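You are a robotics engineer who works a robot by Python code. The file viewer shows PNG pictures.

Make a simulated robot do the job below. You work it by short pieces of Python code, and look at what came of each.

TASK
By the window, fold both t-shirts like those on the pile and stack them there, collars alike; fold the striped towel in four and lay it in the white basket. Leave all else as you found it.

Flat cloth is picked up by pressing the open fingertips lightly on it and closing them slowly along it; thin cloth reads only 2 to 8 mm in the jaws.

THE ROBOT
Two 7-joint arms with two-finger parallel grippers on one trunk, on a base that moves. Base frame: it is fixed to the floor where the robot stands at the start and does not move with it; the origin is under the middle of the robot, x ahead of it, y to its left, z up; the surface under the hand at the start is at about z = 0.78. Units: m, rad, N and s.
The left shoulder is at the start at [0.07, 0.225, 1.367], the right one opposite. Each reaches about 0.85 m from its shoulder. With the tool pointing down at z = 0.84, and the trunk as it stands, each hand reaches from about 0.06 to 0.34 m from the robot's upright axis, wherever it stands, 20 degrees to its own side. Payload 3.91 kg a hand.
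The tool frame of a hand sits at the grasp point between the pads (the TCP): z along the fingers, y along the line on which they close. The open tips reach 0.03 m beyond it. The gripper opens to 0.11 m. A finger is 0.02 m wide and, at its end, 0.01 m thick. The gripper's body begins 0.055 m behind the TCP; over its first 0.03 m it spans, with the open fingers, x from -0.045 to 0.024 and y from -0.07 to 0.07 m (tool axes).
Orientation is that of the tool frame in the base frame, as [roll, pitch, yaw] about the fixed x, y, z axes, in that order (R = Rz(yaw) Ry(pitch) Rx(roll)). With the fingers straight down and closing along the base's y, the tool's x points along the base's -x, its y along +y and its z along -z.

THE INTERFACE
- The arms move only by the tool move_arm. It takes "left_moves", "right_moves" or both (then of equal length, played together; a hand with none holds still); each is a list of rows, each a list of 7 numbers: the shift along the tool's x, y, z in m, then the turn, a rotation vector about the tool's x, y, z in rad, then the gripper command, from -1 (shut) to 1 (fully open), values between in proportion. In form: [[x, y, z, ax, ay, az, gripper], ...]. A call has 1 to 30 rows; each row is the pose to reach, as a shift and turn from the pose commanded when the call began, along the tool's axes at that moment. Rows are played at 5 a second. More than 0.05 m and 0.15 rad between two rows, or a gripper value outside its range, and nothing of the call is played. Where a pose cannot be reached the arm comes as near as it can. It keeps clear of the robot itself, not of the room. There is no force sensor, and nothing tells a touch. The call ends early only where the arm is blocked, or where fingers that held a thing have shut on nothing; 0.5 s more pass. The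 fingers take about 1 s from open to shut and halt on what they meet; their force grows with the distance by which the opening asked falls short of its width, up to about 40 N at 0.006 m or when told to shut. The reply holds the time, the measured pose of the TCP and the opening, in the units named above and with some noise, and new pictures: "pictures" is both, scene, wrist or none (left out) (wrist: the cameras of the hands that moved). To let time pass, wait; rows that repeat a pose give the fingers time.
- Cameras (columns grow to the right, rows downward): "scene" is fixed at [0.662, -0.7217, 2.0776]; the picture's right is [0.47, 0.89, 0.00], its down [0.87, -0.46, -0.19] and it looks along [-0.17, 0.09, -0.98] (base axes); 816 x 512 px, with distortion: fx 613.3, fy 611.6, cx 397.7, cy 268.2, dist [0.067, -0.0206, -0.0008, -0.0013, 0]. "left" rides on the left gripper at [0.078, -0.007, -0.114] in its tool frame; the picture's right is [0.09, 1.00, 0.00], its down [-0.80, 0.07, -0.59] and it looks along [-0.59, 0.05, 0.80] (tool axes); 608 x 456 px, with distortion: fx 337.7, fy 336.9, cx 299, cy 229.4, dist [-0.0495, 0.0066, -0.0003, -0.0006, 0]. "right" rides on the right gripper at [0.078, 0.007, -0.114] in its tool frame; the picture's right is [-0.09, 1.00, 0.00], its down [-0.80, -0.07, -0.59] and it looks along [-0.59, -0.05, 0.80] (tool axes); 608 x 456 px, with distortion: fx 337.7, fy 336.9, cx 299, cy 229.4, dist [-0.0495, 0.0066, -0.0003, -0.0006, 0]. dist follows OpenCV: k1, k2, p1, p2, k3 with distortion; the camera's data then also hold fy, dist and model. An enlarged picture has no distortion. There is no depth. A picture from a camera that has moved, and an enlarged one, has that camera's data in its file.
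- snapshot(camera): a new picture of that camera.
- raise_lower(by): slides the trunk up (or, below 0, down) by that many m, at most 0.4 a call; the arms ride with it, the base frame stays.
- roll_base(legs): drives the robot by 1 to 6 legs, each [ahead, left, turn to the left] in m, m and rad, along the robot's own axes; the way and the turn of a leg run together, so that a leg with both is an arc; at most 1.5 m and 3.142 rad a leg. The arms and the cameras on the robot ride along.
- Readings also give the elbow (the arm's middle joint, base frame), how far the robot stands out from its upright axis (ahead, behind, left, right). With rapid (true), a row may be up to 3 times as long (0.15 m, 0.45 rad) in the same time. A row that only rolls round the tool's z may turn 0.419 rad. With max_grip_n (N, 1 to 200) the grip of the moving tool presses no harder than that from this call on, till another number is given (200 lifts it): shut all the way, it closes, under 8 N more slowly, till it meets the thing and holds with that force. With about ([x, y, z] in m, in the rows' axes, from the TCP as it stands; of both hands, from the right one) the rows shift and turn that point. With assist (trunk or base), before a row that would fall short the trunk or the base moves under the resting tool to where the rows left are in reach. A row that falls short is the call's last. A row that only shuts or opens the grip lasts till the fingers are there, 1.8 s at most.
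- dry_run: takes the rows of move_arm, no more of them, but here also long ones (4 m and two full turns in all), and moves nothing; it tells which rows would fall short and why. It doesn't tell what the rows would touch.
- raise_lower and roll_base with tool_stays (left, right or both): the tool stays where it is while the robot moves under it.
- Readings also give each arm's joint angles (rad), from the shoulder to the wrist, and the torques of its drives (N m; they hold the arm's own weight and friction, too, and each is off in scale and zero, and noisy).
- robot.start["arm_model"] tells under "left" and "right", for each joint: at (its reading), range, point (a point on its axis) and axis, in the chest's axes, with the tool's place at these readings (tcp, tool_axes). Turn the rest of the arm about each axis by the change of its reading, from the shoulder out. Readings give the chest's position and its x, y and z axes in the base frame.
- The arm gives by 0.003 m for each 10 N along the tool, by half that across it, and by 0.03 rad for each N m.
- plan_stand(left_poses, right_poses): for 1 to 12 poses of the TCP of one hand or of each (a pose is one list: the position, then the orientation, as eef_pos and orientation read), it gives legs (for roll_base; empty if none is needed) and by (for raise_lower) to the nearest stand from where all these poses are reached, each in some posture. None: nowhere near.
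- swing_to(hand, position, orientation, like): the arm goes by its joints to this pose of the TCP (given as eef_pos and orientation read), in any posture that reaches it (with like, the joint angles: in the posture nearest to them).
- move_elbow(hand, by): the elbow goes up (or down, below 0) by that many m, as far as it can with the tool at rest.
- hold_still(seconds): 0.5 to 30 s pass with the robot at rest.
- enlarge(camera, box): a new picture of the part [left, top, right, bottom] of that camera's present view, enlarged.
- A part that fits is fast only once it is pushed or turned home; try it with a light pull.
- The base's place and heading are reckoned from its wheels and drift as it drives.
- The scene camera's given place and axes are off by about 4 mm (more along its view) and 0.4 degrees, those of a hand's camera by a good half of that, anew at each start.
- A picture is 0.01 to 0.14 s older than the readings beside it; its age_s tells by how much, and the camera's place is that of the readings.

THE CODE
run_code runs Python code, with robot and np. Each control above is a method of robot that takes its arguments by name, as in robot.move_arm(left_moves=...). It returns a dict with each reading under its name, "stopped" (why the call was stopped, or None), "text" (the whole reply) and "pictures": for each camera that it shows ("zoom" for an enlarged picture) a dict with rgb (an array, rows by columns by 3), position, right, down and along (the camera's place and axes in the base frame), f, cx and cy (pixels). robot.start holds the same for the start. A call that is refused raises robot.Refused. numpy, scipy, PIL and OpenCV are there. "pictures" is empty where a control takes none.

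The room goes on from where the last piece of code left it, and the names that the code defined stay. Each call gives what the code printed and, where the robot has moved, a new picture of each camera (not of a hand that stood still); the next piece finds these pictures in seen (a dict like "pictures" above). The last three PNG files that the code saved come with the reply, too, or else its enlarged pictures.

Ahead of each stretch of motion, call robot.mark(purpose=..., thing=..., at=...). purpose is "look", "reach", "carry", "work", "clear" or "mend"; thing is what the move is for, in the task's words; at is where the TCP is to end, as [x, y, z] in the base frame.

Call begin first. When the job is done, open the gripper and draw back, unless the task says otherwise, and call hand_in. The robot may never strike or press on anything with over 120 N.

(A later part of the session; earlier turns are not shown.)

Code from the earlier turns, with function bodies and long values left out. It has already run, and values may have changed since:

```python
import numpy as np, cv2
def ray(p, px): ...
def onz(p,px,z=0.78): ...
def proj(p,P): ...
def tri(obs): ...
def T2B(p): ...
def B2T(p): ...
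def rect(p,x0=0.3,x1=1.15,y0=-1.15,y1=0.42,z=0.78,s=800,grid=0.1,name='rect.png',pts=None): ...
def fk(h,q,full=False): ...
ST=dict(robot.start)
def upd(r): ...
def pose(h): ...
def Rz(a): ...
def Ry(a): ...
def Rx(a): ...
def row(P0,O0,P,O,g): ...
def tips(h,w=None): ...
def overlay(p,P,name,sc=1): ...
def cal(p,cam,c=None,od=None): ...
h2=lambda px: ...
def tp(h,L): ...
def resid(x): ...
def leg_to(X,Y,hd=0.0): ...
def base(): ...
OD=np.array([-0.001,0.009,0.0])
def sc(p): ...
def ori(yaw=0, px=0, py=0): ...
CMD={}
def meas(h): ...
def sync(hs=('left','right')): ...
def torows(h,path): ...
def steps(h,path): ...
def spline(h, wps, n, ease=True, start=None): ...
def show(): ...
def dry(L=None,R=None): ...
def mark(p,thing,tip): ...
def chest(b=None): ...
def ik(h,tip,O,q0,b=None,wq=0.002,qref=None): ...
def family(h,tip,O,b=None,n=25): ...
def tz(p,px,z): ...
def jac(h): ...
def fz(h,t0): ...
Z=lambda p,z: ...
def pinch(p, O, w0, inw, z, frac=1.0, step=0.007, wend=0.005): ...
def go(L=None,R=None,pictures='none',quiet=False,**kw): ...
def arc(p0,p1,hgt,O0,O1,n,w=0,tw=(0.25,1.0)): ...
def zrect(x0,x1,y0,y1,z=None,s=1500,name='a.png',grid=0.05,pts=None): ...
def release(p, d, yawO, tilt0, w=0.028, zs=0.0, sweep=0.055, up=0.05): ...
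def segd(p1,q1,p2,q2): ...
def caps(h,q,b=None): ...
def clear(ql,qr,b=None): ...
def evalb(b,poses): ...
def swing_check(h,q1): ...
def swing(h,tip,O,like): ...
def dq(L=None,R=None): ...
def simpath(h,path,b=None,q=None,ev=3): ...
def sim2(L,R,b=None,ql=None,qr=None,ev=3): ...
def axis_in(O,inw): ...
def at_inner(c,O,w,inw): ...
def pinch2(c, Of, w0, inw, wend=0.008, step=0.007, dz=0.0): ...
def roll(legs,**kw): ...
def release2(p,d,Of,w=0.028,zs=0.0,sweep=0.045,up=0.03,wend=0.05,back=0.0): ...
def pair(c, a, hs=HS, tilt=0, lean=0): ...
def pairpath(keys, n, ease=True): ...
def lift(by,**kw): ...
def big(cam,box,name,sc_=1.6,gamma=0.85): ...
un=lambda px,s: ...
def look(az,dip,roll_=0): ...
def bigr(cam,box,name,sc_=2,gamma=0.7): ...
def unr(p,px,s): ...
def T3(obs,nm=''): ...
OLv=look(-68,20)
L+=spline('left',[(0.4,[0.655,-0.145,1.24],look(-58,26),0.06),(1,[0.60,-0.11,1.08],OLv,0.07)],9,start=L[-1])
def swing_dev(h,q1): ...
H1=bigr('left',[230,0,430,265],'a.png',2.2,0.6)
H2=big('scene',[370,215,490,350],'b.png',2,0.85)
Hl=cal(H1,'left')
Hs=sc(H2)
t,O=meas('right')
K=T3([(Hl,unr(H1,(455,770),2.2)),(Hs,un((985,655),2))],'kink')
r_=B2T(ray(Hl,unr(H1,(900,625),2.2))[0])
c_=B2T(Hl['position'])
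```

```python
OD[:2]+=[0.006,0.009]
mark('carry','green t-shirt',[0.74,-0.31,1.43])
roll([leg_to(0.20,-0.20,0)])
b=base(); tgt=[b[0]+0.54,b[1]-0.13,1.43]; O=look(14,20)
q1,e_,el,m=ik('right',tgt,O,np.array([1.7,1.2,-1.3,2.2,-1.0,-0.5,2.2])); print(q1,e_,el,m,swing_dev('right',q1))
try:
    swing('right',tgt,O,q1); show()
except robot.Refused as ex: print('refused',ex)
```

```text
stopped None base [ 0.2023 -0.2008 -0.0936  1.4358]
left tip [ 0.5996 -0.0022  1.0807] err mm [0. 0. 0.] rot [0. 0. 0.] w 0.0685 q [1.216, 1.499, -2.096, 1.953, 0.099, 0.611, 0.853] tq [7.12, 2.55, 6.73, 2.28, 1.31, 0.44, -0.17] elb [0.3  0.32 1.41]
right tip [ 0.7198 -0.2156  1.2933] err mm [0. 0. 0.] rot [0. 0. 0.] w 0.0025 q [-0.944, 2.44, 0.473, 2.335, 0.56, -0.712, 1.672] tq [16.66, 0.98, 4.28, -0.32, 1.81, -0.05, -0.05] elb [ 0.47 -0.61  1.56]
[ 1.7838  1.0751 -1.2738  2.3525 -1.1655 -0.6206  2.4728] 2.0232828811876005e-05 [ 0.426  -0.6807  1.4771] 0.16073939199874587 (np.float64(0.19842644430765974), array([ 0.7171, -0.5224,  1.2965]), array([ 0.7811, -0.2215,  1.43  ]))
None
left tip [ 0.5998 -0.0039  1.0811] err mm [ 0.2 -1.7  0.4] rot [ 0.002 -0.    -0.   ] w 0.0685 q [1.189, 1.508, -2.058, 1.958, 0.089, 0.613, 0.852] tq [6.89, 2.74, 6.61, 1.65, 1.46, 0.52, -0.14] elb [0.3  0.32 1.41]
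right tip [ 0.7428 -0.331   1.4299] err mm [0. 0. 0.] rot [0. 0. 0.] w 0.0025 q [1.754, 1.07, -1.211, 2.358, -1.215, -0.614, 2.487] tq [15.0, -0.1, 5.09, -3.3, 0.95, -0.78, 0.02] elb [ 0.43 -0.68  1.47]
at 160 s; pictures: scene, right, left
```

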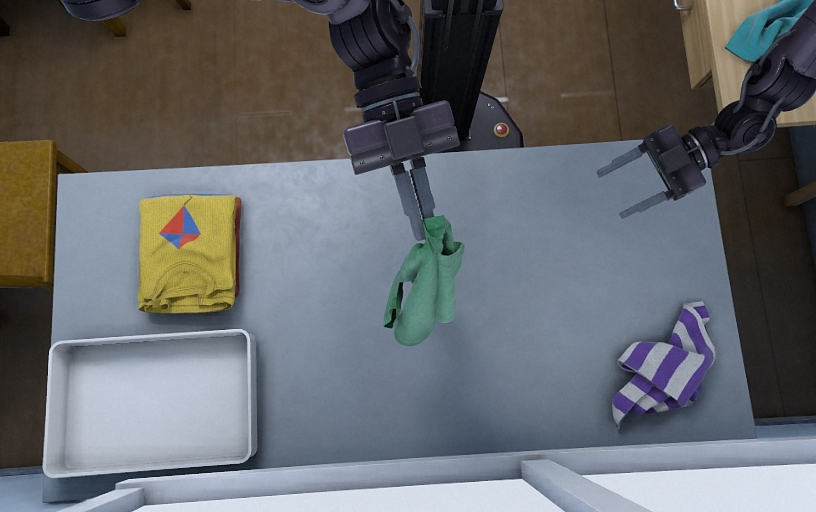

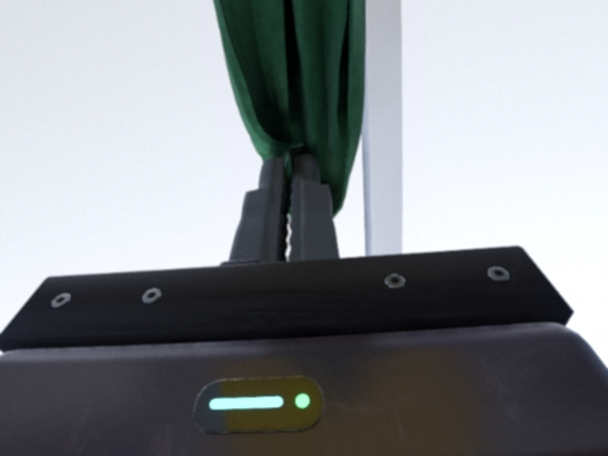

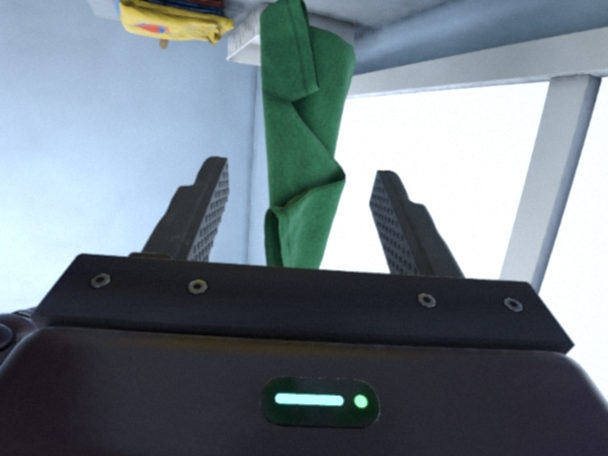

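```python
H0=bigr('left',[230,120,370,265],'c.png',1.5,0.6); Hl0=cal(H0,'left')
OLv=look(-32,12); Bp=np.array([0.692,-0.283,1.168])
L=spline('left',[(0.55,[0.60,-0.14,1.15],look(-48,15),0.055),(1,Bp-0.095*OLv[:,2],OLv,0.045)],10)
sim2(L,[tuple(CMD['right'])]*10,ev=4)
if dry(L):
    mark('reach','green t-shirt',Bp); go(L)
H1=bigr('left',[200,30,420,250],'a.png',2,0.6)
```

```text
[ 1.18  1.51 -2.06  2.02  0.13  0.53  0.88] e0.000 [ 1.74  1.06 -1.22  2.35 -1.2  -0.62  2.47] e0.000 clr 0.340
[ 1.06  1.35 -2.06  2.33  0.47 -0.06  0.84] e0.000 [ 1.74  1.06 -1.22  2.35 -1.2  -0.62  2.47] e0.000 clr 0.324
[ 0.79  0.82 -1.92  2.35  1.01 -0.6   0.44] e0.000 [ 1.74  1.06 -1.22  2.35 -1.2  -0.62  2.47] e0.000 clr 0.218
[ 0.75  0.71 -1.89  2.32  1.11 -0.65  0.34] e0.000 [ 1.74  1.06 -1.22  2.35 -1.2  -0.62  2.47] e0.000 clr 0.203
left 10 max step [0.033 0.079]
every row is in reach
left tip [ 0.6129 -0.2354  1.1872] err mm [-0.3 -1.7 -0.5] rot [-0.001  0.002 -0.002] w 0.0455 q [0.812, 0.689, -1.969, 2.311, 1.162, -0.66, 0.349] tq [8.09, -0.65, 5.87, 5.4, 0.73, 0.69, -0.21] elb [0.44 0.2  1.26]
right tip [ 0.7426 -0.3328  1.4297] err mm [-0.2 -1.8 -0.2] rot [0.001 0.    0.002] w 0.0025 q [1.747, 1.073, -1.215, 2.363, -1.206, -0.623, 2.482] tq [14.34, -0.23, 5.04, -3.6, 1.03, -0.85, 0.0] elb [ 0.43 -0.68  1.47]
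at 164 s; pictures: scene, left, c.png, a.png
```

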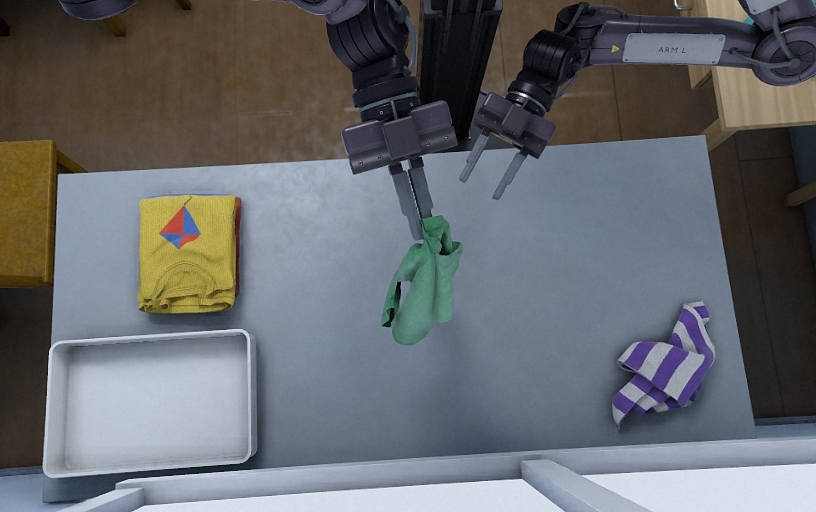

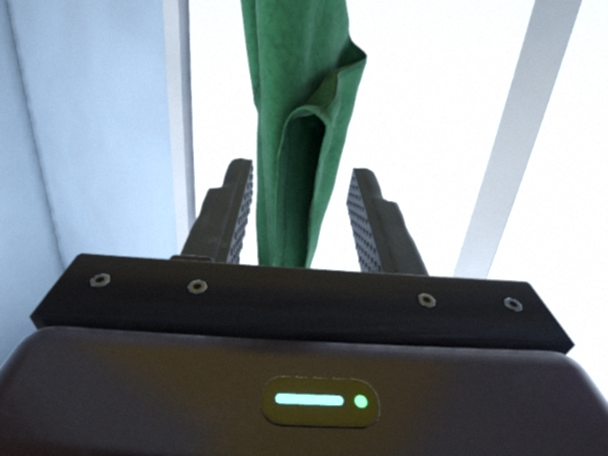

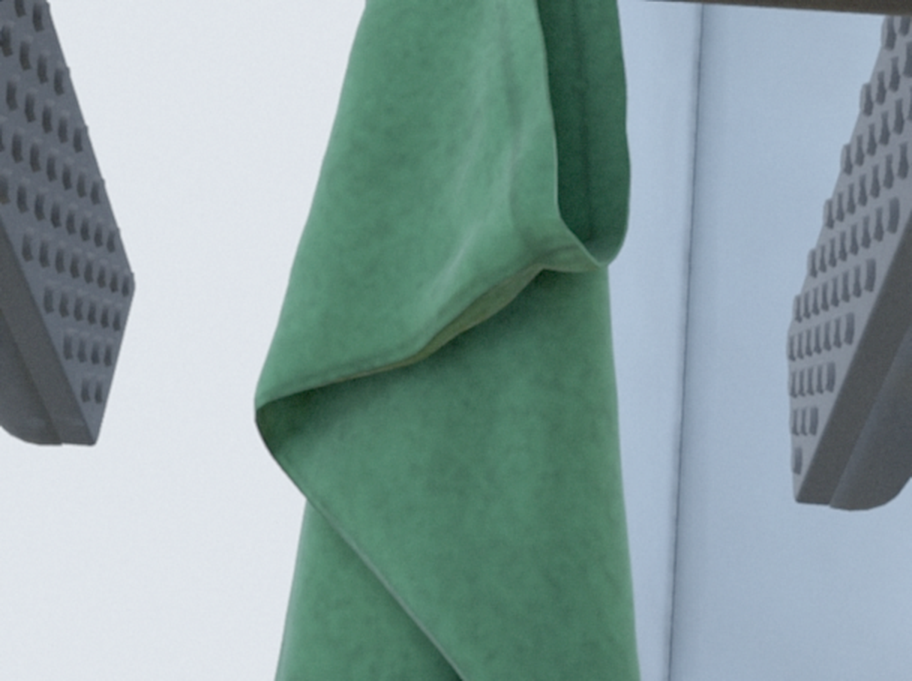

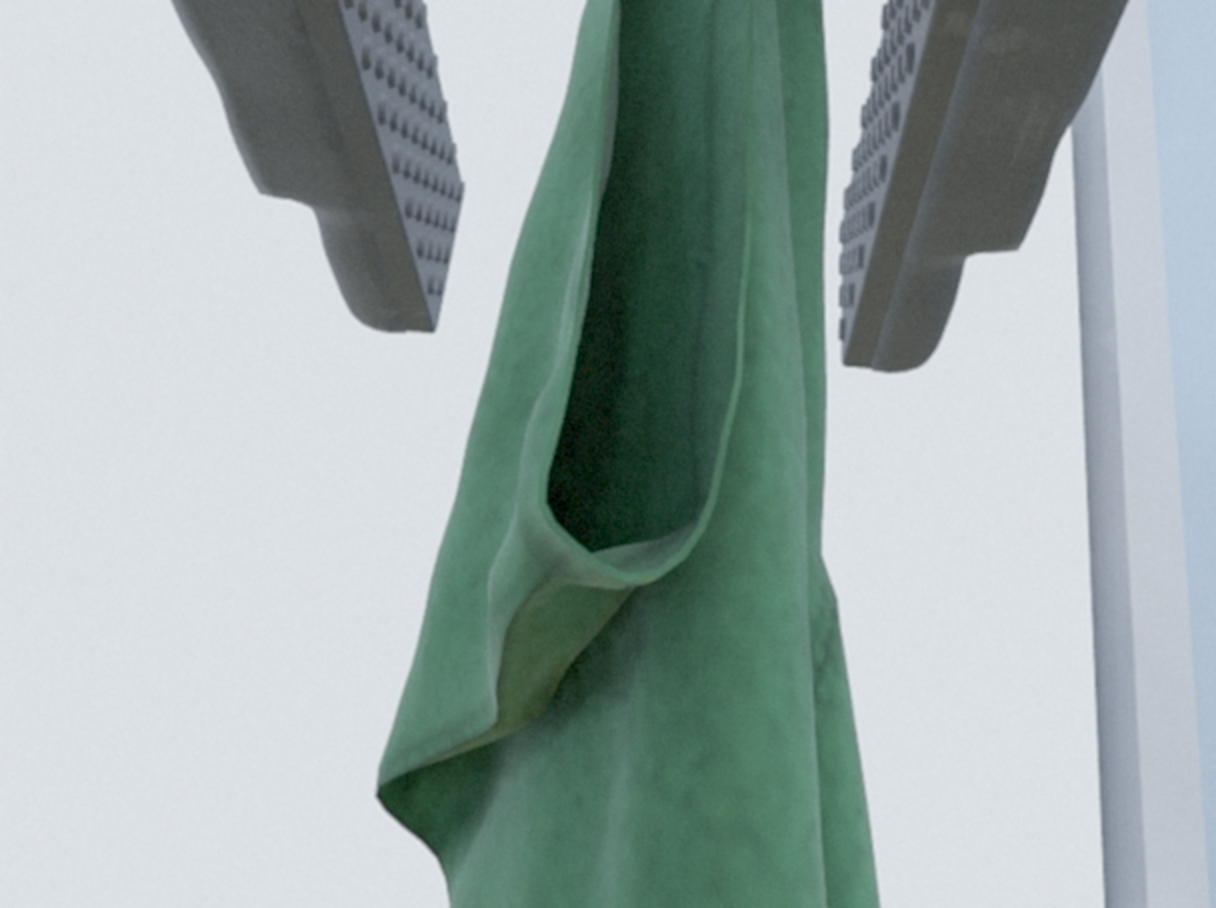

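```python
Hl=cal(H1,'left')
B_=T3([(Hl0,unr(H0,(600,266),1.5)),(Hl,unr(H1,(635,582),2))],'B')
T3([(Hl0,unr(H0,(256,410),1.5)),(Hl,unr(H1,(378,790),2))],'kink')
T3([(Hl0,unr(H0,(425,350),1.5)),(Hl,unr(H1,(495,725),2))],'mid seam')
T3([(Hl0,unr(H0,(560,218),1.5)),(Hl,unr(H1,(546,500),2))],'left layer')
T3([(Hl0,unr(H0,(630,200),1.5)),(Hl,unr(H1,(722,470),2))],'right layer')
```

```text
B [ 0.6851 -0.2792  1.1606] [array([-0.3, -3.1]), array([0.7, 4.3])]
kink [ 0.7985 -0.2844  1.1179] [array([0.1, 0.9]), array([-0.1, -1. ])]
mid seam [ 0.7405 -0.2831  1.136 ] [array([-0.4, -2.8]), array([0.5, 3.5])]
left layer [ 0.6933 -0.2653  1.1718] [array([-0.1, -2.1]), array([0.3, 2.8])]
right layer [ 0.6816 -0.292   1.1822] [array([-0.3, -6.9]), array([1.6, 9.2])]
at 164 s; pictures: none, as the robot has not moved
```

```python
sync(['left']); OLg=look(-20,17); g=np.array([0.711,-0.281,1.162])
L=spline('left',[(0.55,g-0.052*OLg[:,2]+[0,0.0,0],OLg,0.042),(1,g,OLg,0.042)],8)
if dry(L): go(L)
H1=bigr('left',[200,60,410,265],'a.png',1.8,0.6)
```

```text
left 8 max step [0.017 0.063]
every row is in reach
left tip [ 0.7109 -0.2805  1.1625] err mm [-0.1  0.5  0.5] rot [ 0.007 -0.005  0.003] w 0.0425 q [0.672, 0.377, -1.597, 1.936, 1.037, -0.89, 0.347] tq [10.39, -2.78, 6.28, 5.39, 0.61, 0.81, -0.15] elb [0.45 0.12 1.21]
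right tip [ 0.7427 -0.3336  1.4296] err mm [-0.1 -2.5 -0.3] rot [ 0.001  0.    -0.   ] w 0.0025 q [1.749, 1.073, -1.213, 2.363, -1.21, -0.621, 2.485] tq [14.27, -0.43, 5.02, -3.5, 0.99, -0.86, 0.03] elb [ 0.43 -0.68  1.47]
at 166 s; pictures: scene, left, a.png
```

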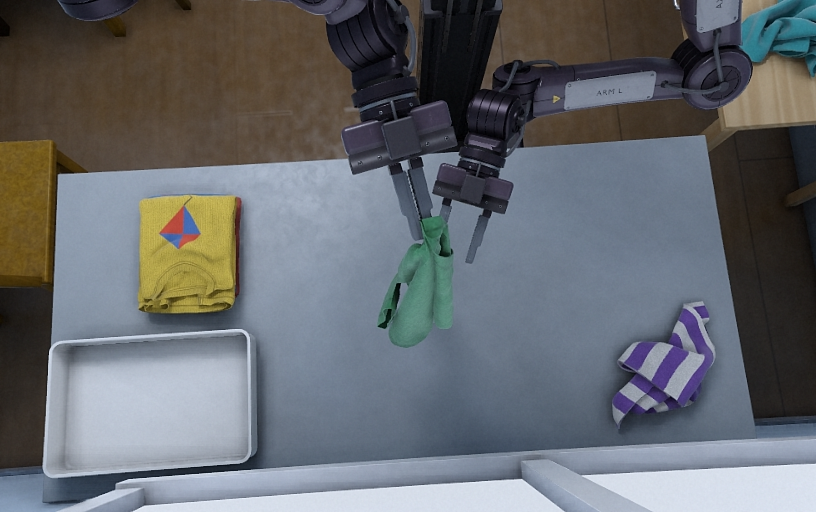

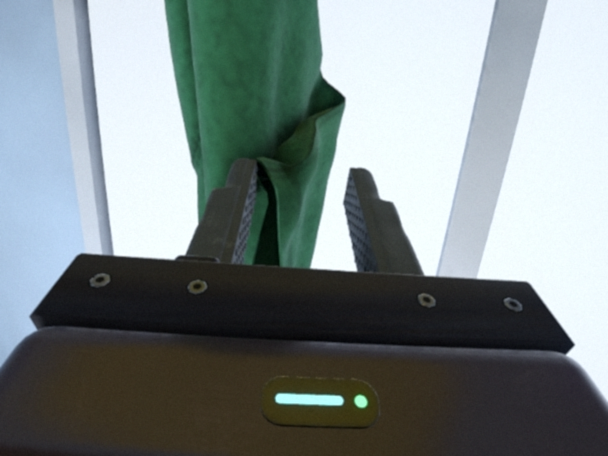

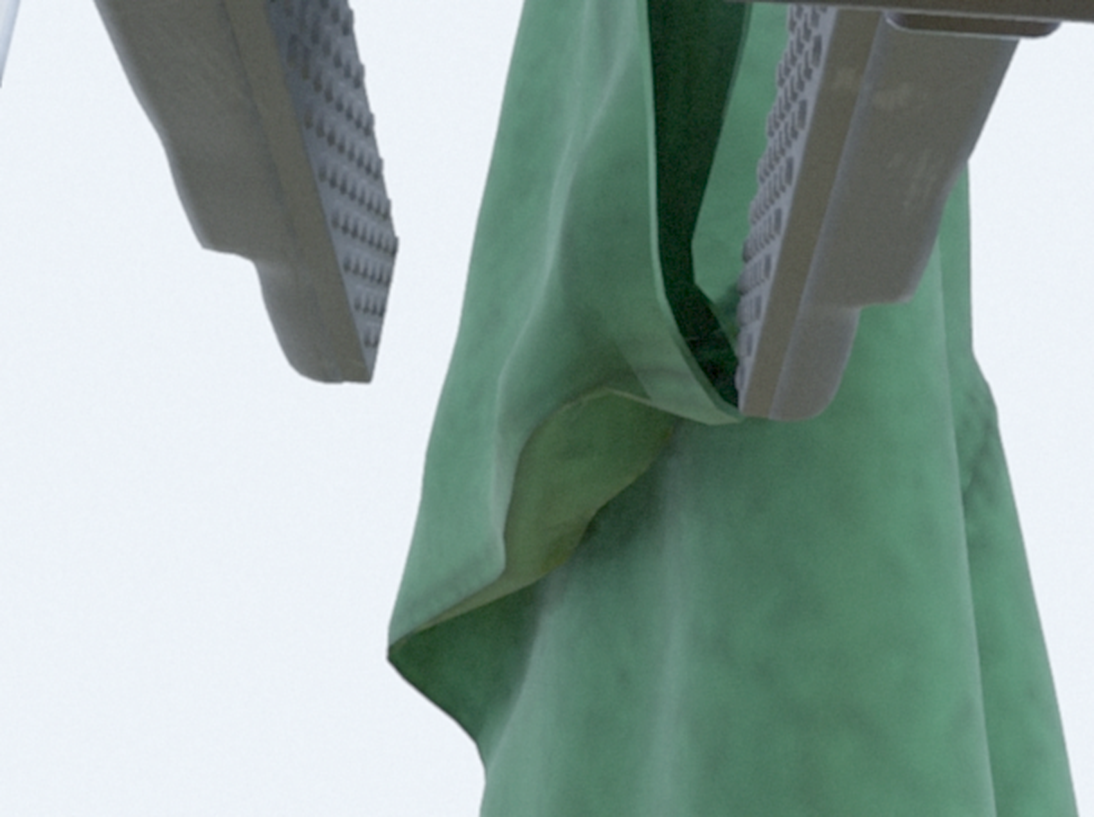

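```python
side=np.array([-0.34,-0.94,0])
mark('mend','green t-shirt',g)
p1=g-0.045*OLg[:,2]+side*0.004
L=[(g-0.02*OLg[:,2],OLg,0.05),(p1,OLg,0.058),(p1+side*0.006,OLg,0.06)]
if dry(L): go(L)
H1=bigr('left',[200,60,410,265],'a.png',1.8,0.6)
```

```text
left 3 max step [0.025 0.   ]
every row is in reach
left tip [ 0.6674 -0.2761  1.1754] err mm [ 0.3 -0.4  0.2] rot [ 0.008 -0.001  0.001] w 0.0605 q [0.592, 0.347, -1.634, 2.049, 1.271, -0.866, 0.08] tq [9.86, -3.18, 5.25, 5.67, 0.27, 0.9, -0.11] elb [0.43 0.11 1.2 ]
right tip [ 0.7432 -0.3342  1.4294] err mm [ 0.4 -3.2 -0.5] rot [0.001 0.    0.001] w 0.0025 q [1.749, 1.072, -1.215, 2.361, -1.208, -0.621, 2.482] tq [14.5, -0.69, 4.98, -3.52, 0.96, -0.91, 0.02] elb [ 0.43 -0.68  1.47]
at 168 s; pictures: scene, left, a.png
```

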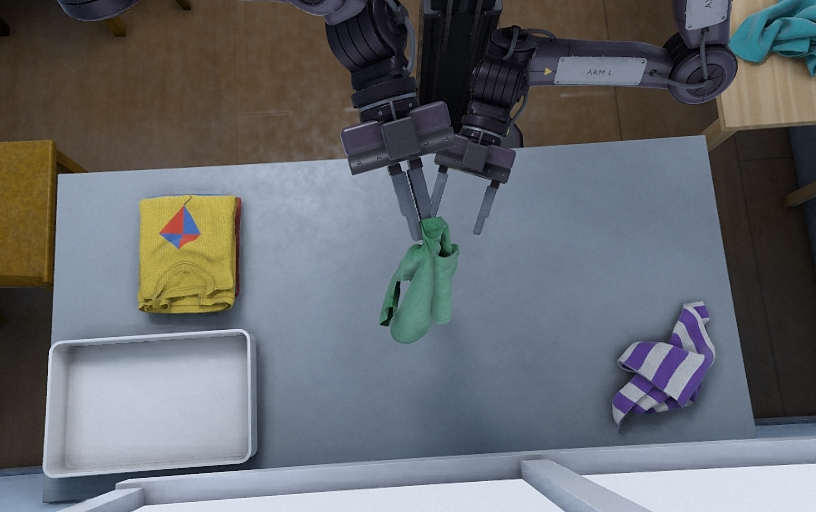

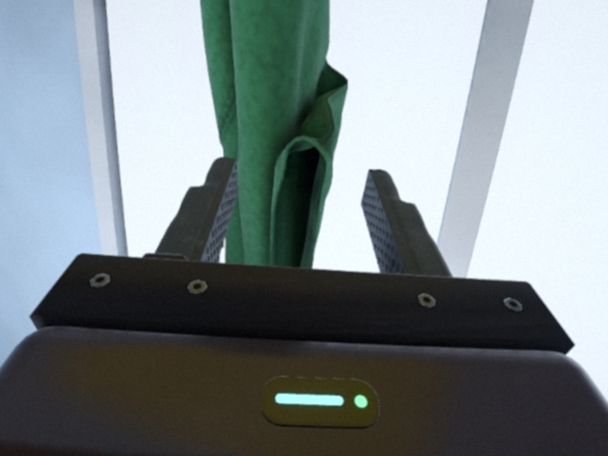

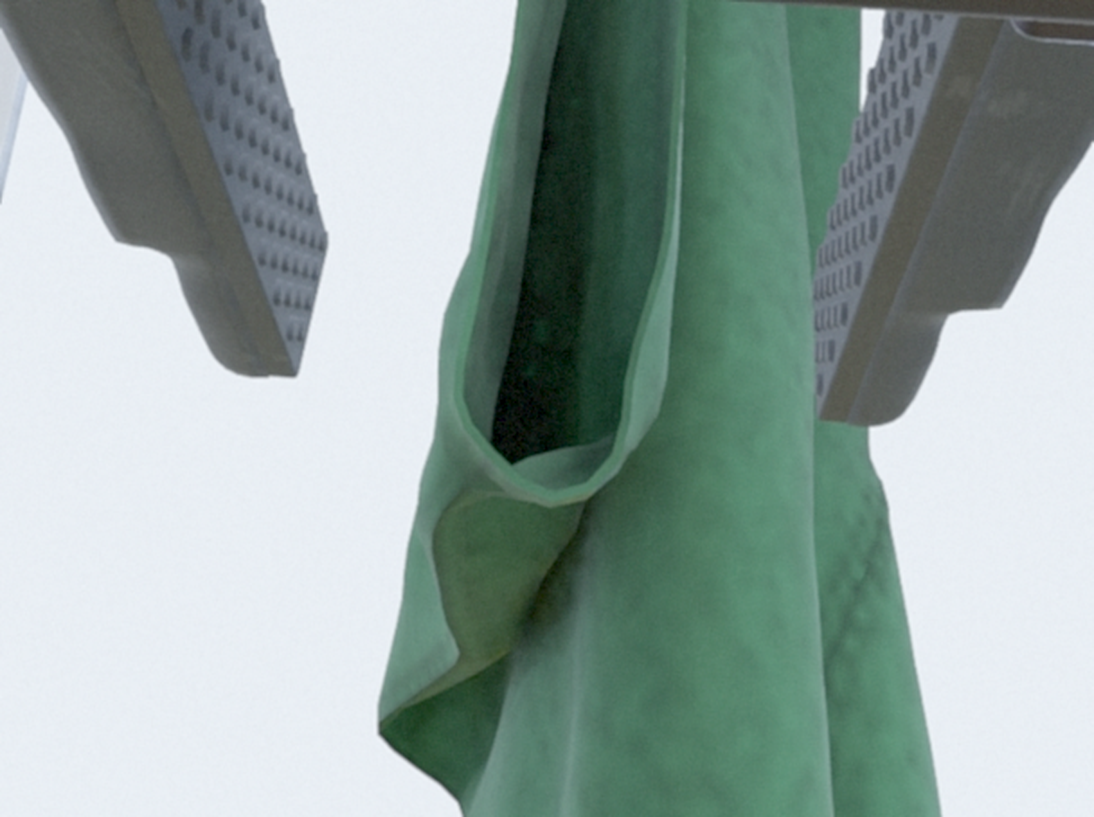

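```python
p0=CMD['left'][0].copy(); g=p0+0.046*OLg[:,2]
mark('reach','green t-shirt',g)
L=[(p0+d_*OLg[:,2],OLg,w) for d_,w in ((0.012,0.06),(0.026,0.058),(0.038,0.052),(0.046,0.044),(0.046,0.03),(0.046,0.015),(0.046,0),(0.046,0))]
if dry(L): go(L)
H1=bigr('left',[200,60,410,265],'a.png',1.8,0.6)
```

```text
left 8 max step [0.014 0.   ]
every row is in reach
left tip [ 0.7078 -0.2905  1.1617] err mm [-0.7  0.2  0. ] rot [0.007 0.001 0.003] w 0.0035 q [0.628, 0.335, -1.564, 1.916, 1.047, -0.878, 0.295] tq [10.65, -3.69, 6.15, 5.24, 0.55, 0.78, -0.16] elb [0.44 0.1  1.2 ]
right tip [ 0.7427 -0.3336  1.4296] err mm [-0.1 -2.5 -0.3] rot [ 0.001  0.    -0.   ] w 0.0025 q [1.749, 1.073, -1.215, 2.363, -1.21, -0.623, 2.484] tq [14.45, -0.29, 5.06, -3.51, 1.04, -0.83, 0.0] elb [ 0.43 -0.68  1.47]
at 176 s; pictures: scene, left, a.png
```

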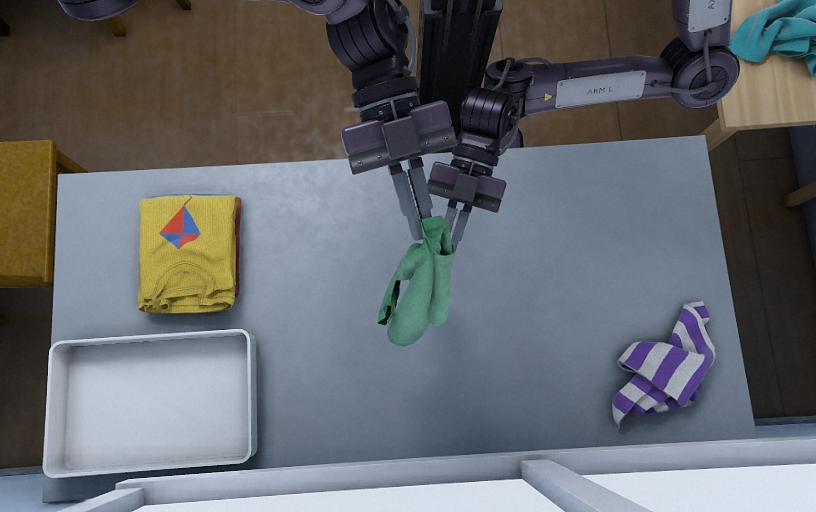

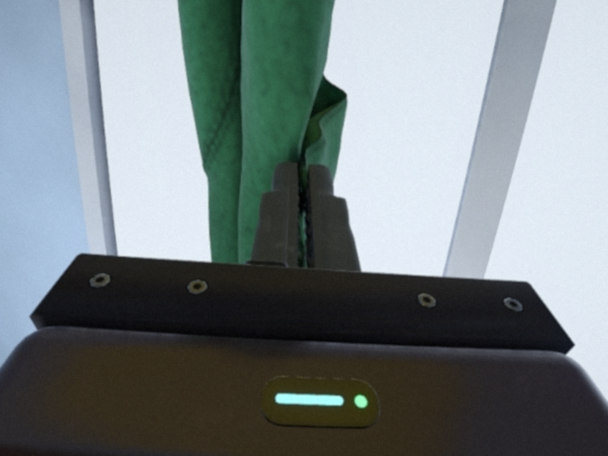

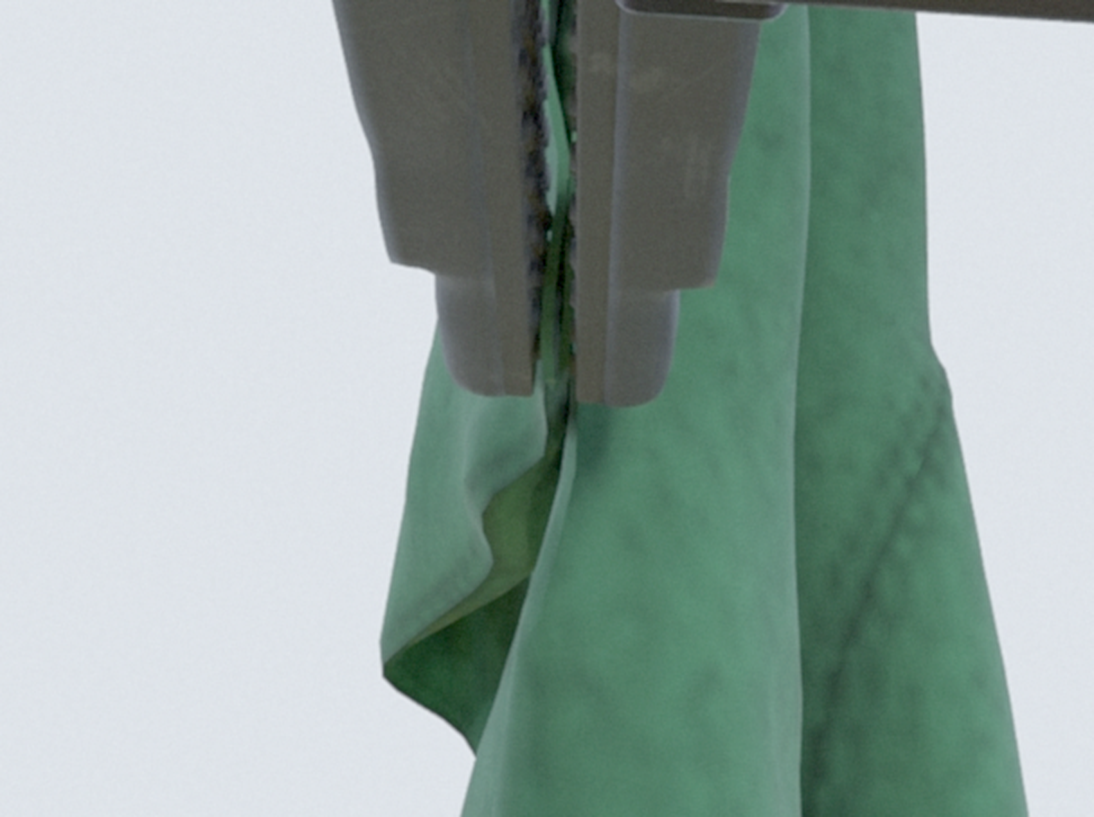

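```python
L=spline('left',[(1,[0.70,-0.19,1.20],look(-40,22),0)],6)
if dry(L):
    mark('work','green t-shirt',[0.70,-0.04,1.33]); go(L)
H1=bigr('left',[150,0,450,265],'a.png',1.8,0.6)
H2=big('scene',[360,190,560,360],'b.png',1.6,0.85)
```

```text
left 6 max step [0.023 0.072]
every row is in reach
left tip [ 0.6996 -0.1897  1.2002] err mm [-0.4  0.3  0.2] rot [ 0.006 -0.002  0.006] w 0.0035 q [0.682, 1.004, -1.182, 2.274, -0.075, -0.6, 1.096] tq [10.16, 1.89, 7.49, 4.09, 1.76, 0.32, -0.15] elb [0.39 0.27 1.3 ]
right tip [ 0.7427 -0.3321  1.4295] err mm [-0.  -1.1 -0.4] rot [0. 0. 0.] w 0.0025 q [1.747, 1.073, -1.215, 2.363, -1.208, -0.623, 2.484] tq [14.38, -0.16, 5.08, -3.59, 1.05, -0.81, -0.05] elb [ 0.43 -0.68  1.47]
at 179 s; pictures: scene, left, a.png, b.png
```

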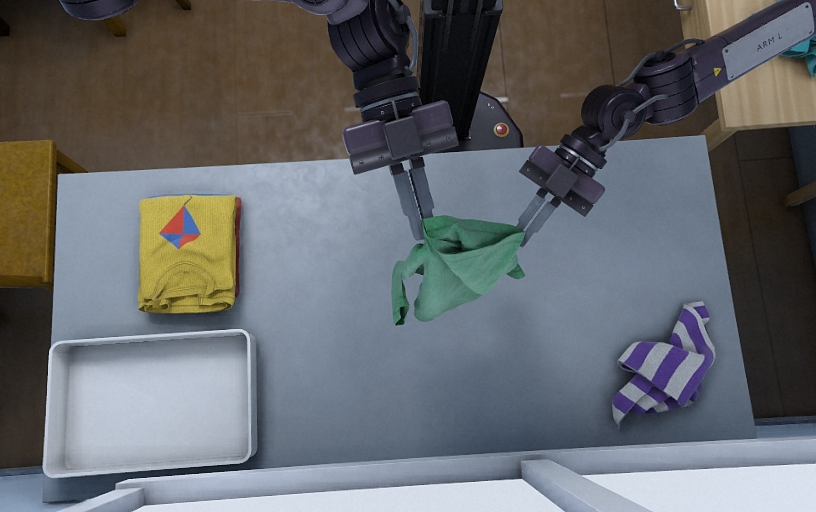

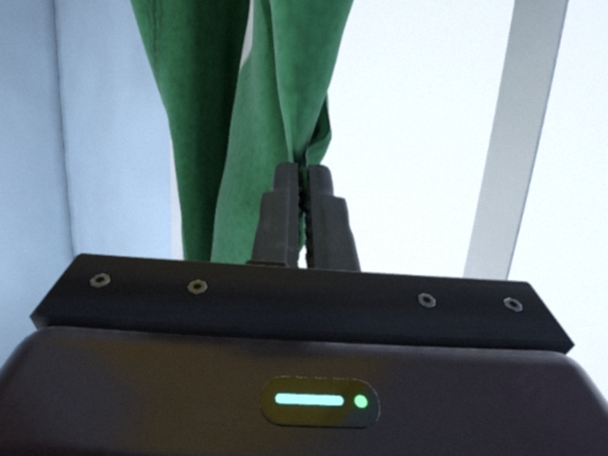

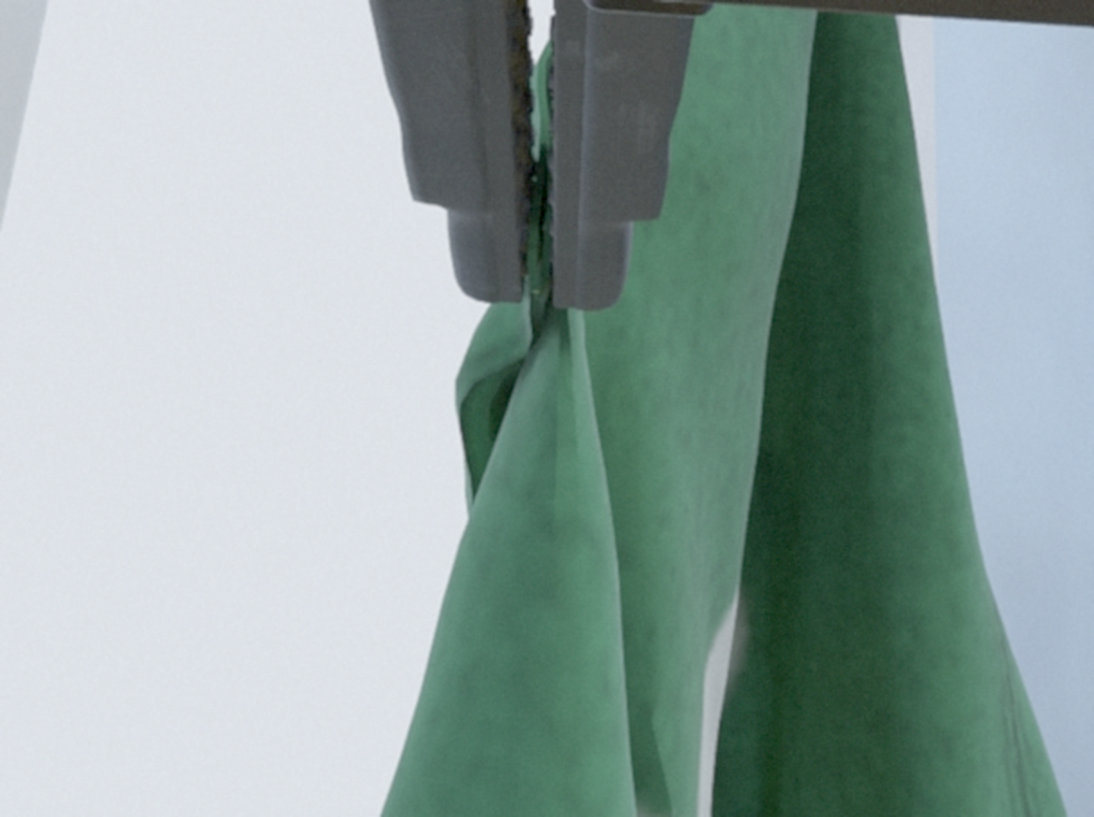

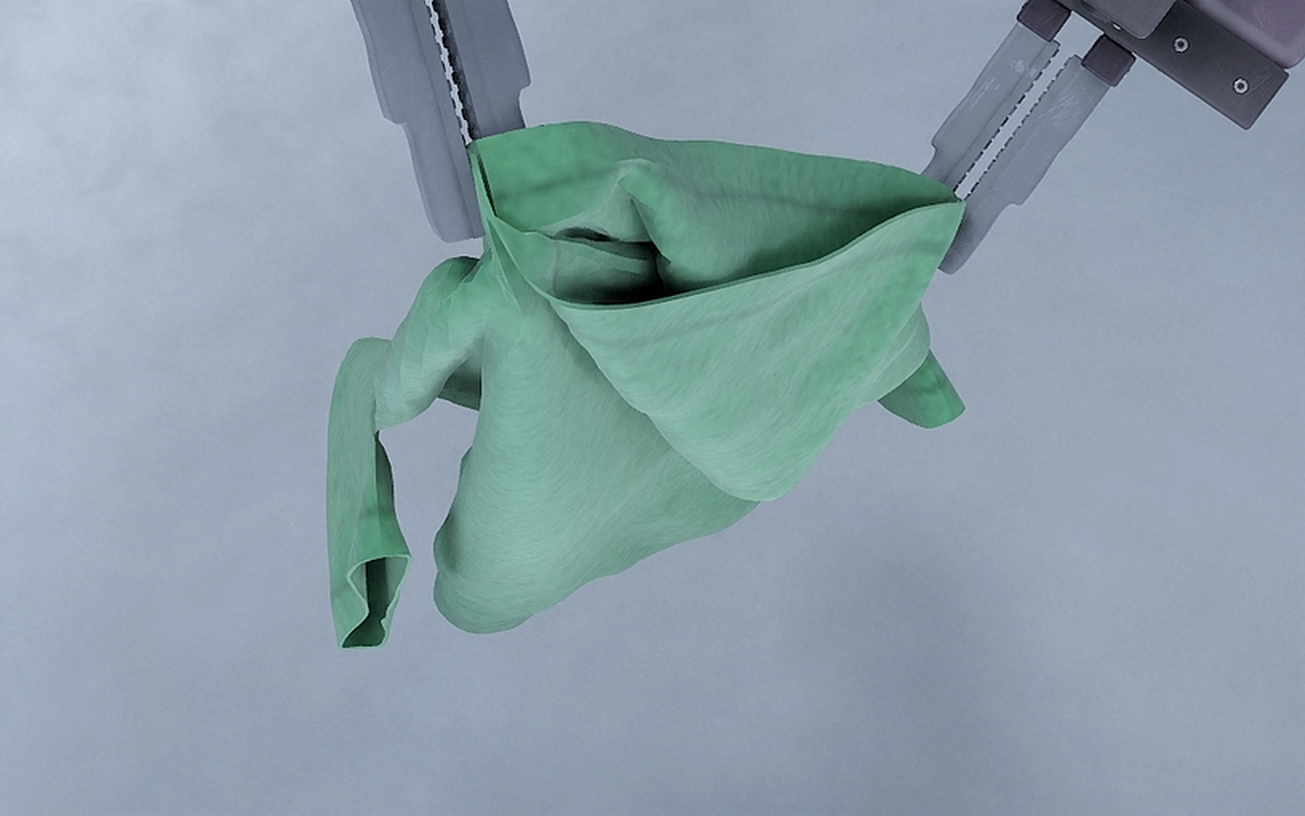

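```python
L=spline('left',[(1,[0.70,-0.122,1.215],look(-48,24),0)],7)
L=[(CMD['left'][0],CMD['left'][1],0)]+L
if dry(L):
    mark('mend','green t-shirt',L[-1][0]); go(L,max_grip_n=5)
H1=bigr('left',[150,0,450,265],'a.png',1.8,0.6)
H2=big('scene',[360,190,600,360],'b.png',1.6,0.85)
```

```text
left 8 max step [0.013 0.025]
every row is in reach
left tip [ 0.7002 -0.1217  1.2165] err mm [0.2 0.3 1.5] rot [ 0.001 -0.005  0.003] w 0.0035 q [0.73, 1.286, -1.073, 2.276, -0.257, -0.215, 1.251] tq [8.61, 5.57, 7.61, 1.99, 1.63, 0.07, -0.14] elb [0.35 0.31 1.37]
right tip [ 0.7427 -0.3311  1.4291] err mm [-0.1 -0.1 -0.8] rot [-0.001  0.002  0.002] w 0.0025 q [1.747, 1.072, -1.215, 2.363, -1.206, -0.623, 2.482] tq [15.09, -0.25, 5.31, -4.29, 0.94, -1.18, 0.02] elb [ 0.43 -0.68  1.47]
at 184 s; pictures: scene, left, a.png, b.png
```

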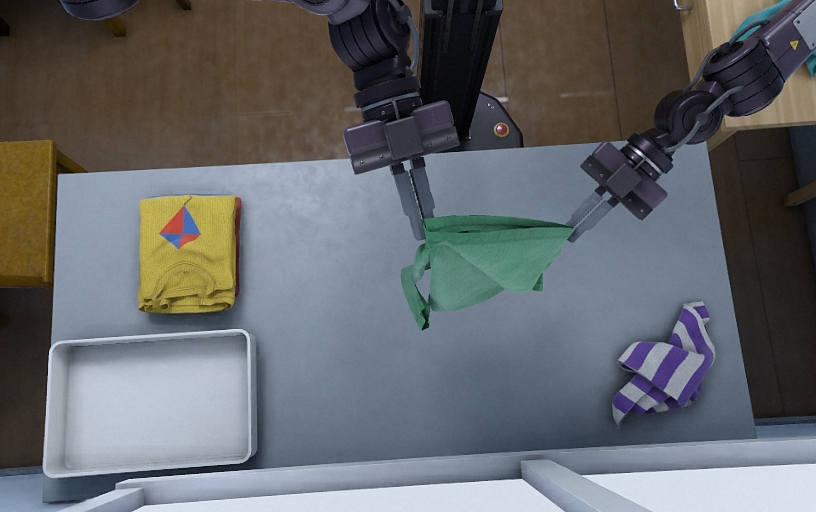

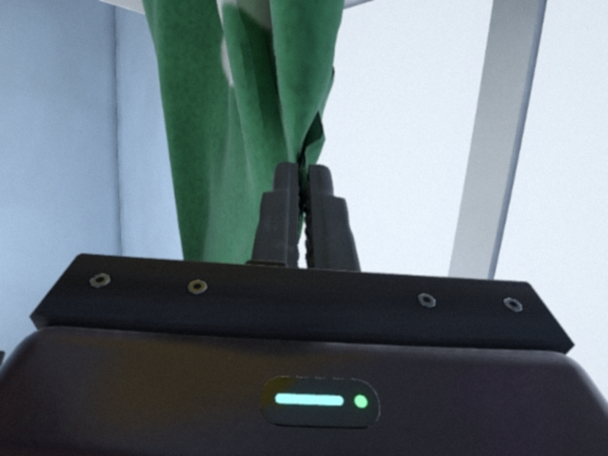

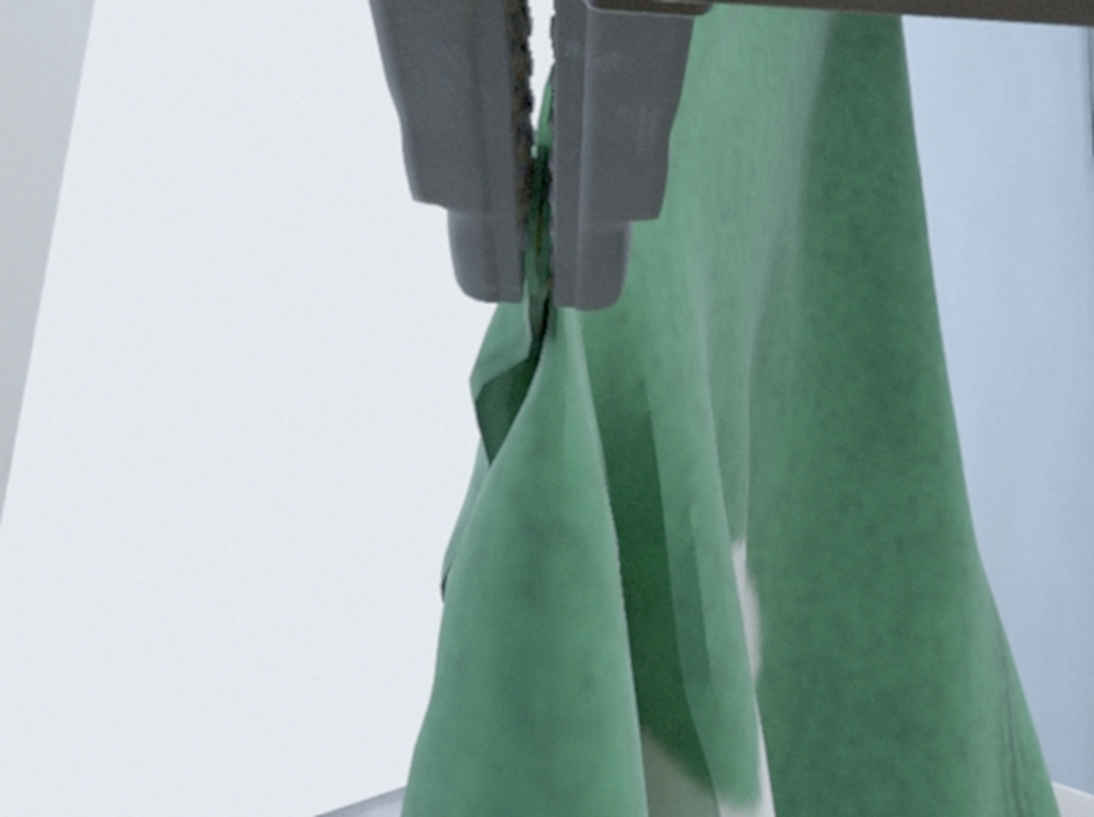

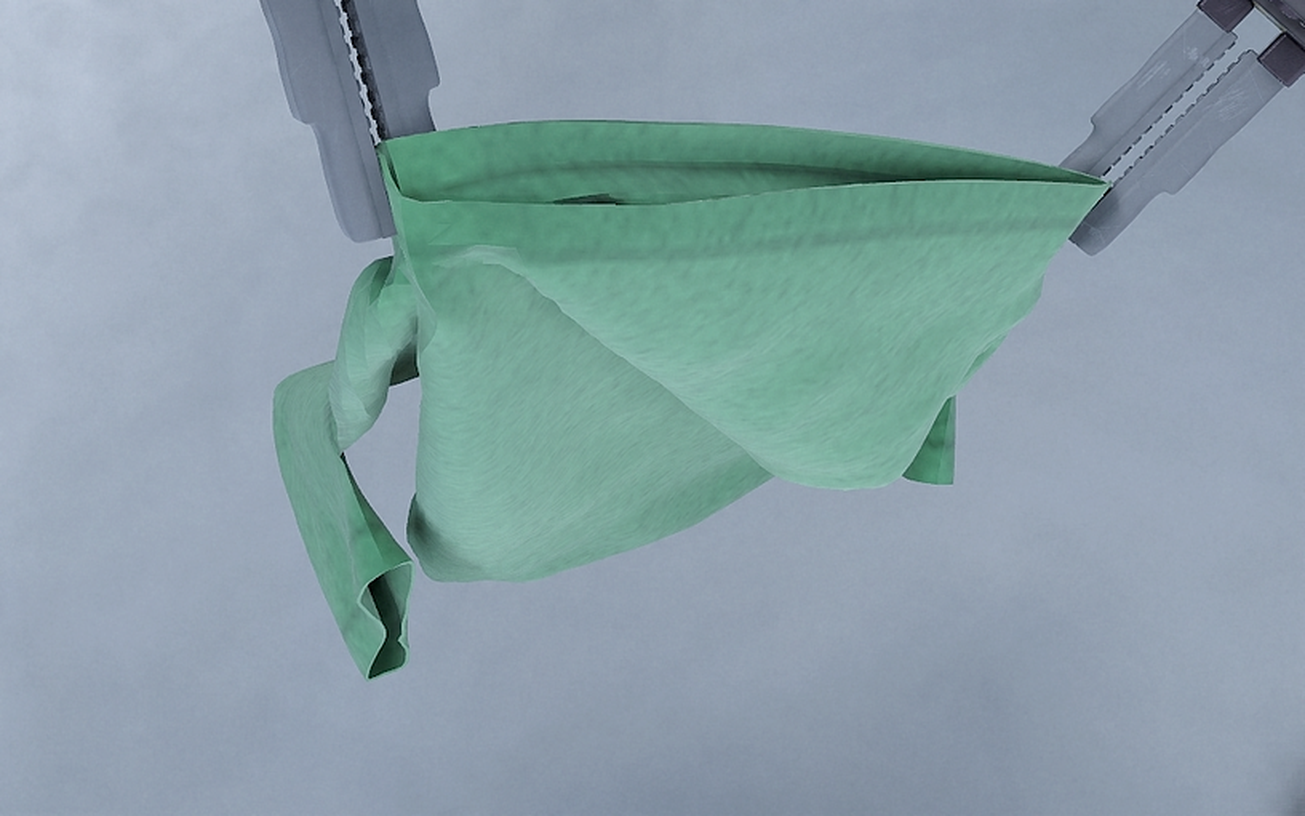

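```python
g2=g+np.array([-0.002,0.020,0.0])
L=spline('left',[(0.55,[0.70,-0.215,1.175],look(-32,20),0),(1,g2,OLg,0)],9)+[(g2,OLg,0.022),(g2,OLg,0.022)]
if dry(L):
    mark('mend','green t-shirt',g2); go(L,max_grip_n=200)
H1=bigr('left',[200,60,410,265],'a.png',1.8,0.6)
```

```text
left 11 max step [0.024 0.07 ]
every row is in reach
left tip [ 0.7063 -0.27    1.1617] err mm [-0.2  0.7  0. ] rot [ 0.003 -0.001 -0.   ] w 0.0225 q [0.562, 0.401, -1.499, 1.976, 1.002, -0.836, 0.278] tq [9.65, -3.3, 5.45, 5.93, 0.57, 0.75, -0.18] elb [0.42 0.12 1.2 ]
right tip [ 0.7427 -0.3332  1.4293] err mm [-0.1 -2.2 -0.6] rot [ 0.001  0.    -0.   ] w 0.0025 q [1.749, 1.072, -1.215, 2.363, -1.21, -0.623, 2.484] tq [14.59, -0.33, 5.17, -3.57, 1.07, -0.85, 0.0] elb [ 0.43 -0.68  1.47]
at 189 s; pictures: scene, left, a.png
```

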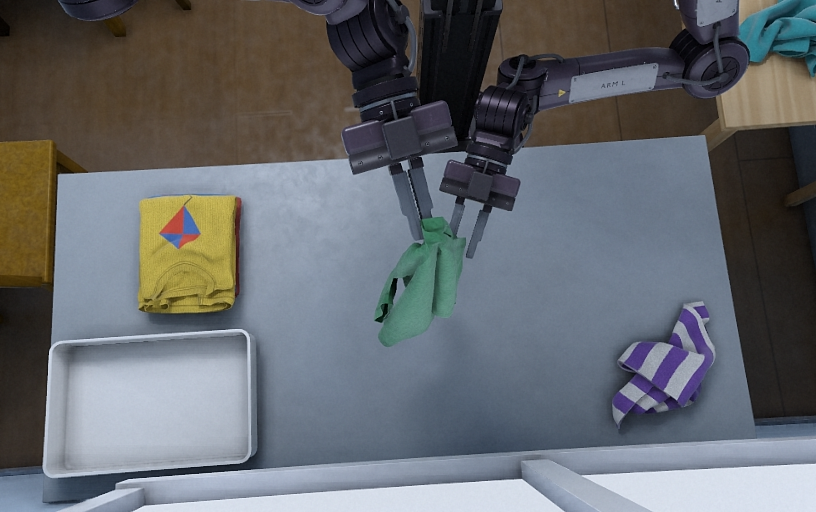

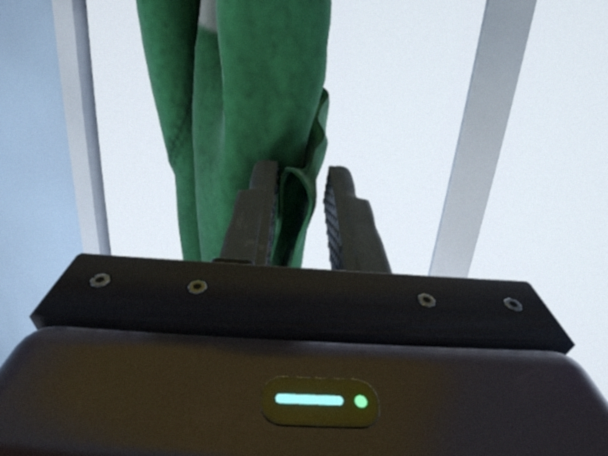

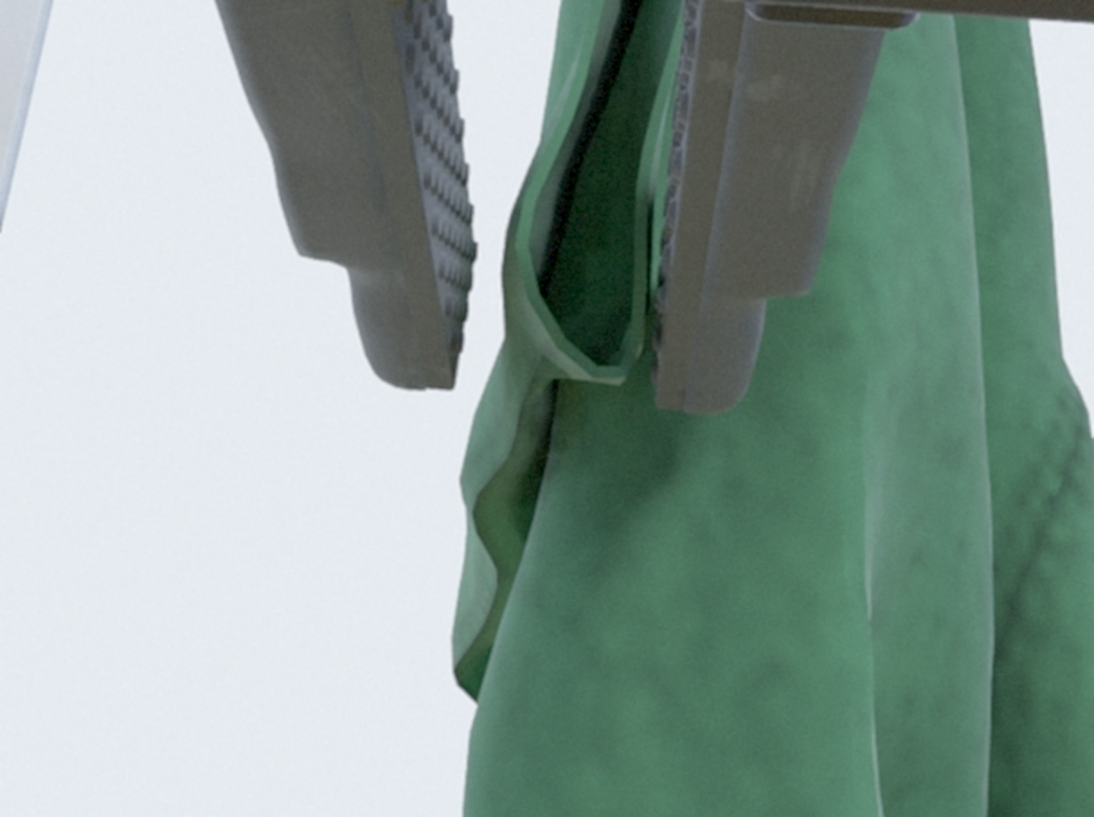

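```python
H2=big('scene',[420,195,520,285],'b.png',2,0.8)
Hl=cal(H1,'left'); t,O=meas('left'); r_=B2T(ray(Hl,unr(H1,(610,378),1.8))[0]); c_=B2T(Hl['position'])
for d_ in (0.13,0.14,0.15,0.16,0.17):
    P=c_+d_*r_/np.linalg.norm(r_); print(P,(O.T@(P-t)).round(4),(proj(sc(H2),T2B(P))[0]*2).round())
print((proj(sc(H2),tips('left'))*2).round())
```

```text
[ 0.676  -0.2663  1.1508] [ 0.0191 -0.0069 -0.0253] [671. 486.]
[ 0.6853 -0.2695  1.1525] [ 0.0146 -0.0068 -0.0164] [654. 550.]
[ 0.6946 -0.2727  1.1541] [ 0.0102 -0.0066 -0.0074] [637. 615.]
[ 0.7039 -0.276   1.1558] [ 0.0057 -0.0065  0.0015] [620. 680.]
[ 0.7132 -0.2792  1.1574] [ 0.0013 -0.0063  0.0105] [603. 746.]
[[588. 668.]
 [517. 648.]
 [589. 658.]
 [519. 638.]
 [750. 714.]
 [822. 735.]
 [748. 703.]
 [818. 723.]]
at 189 s; pictures: b.png
```

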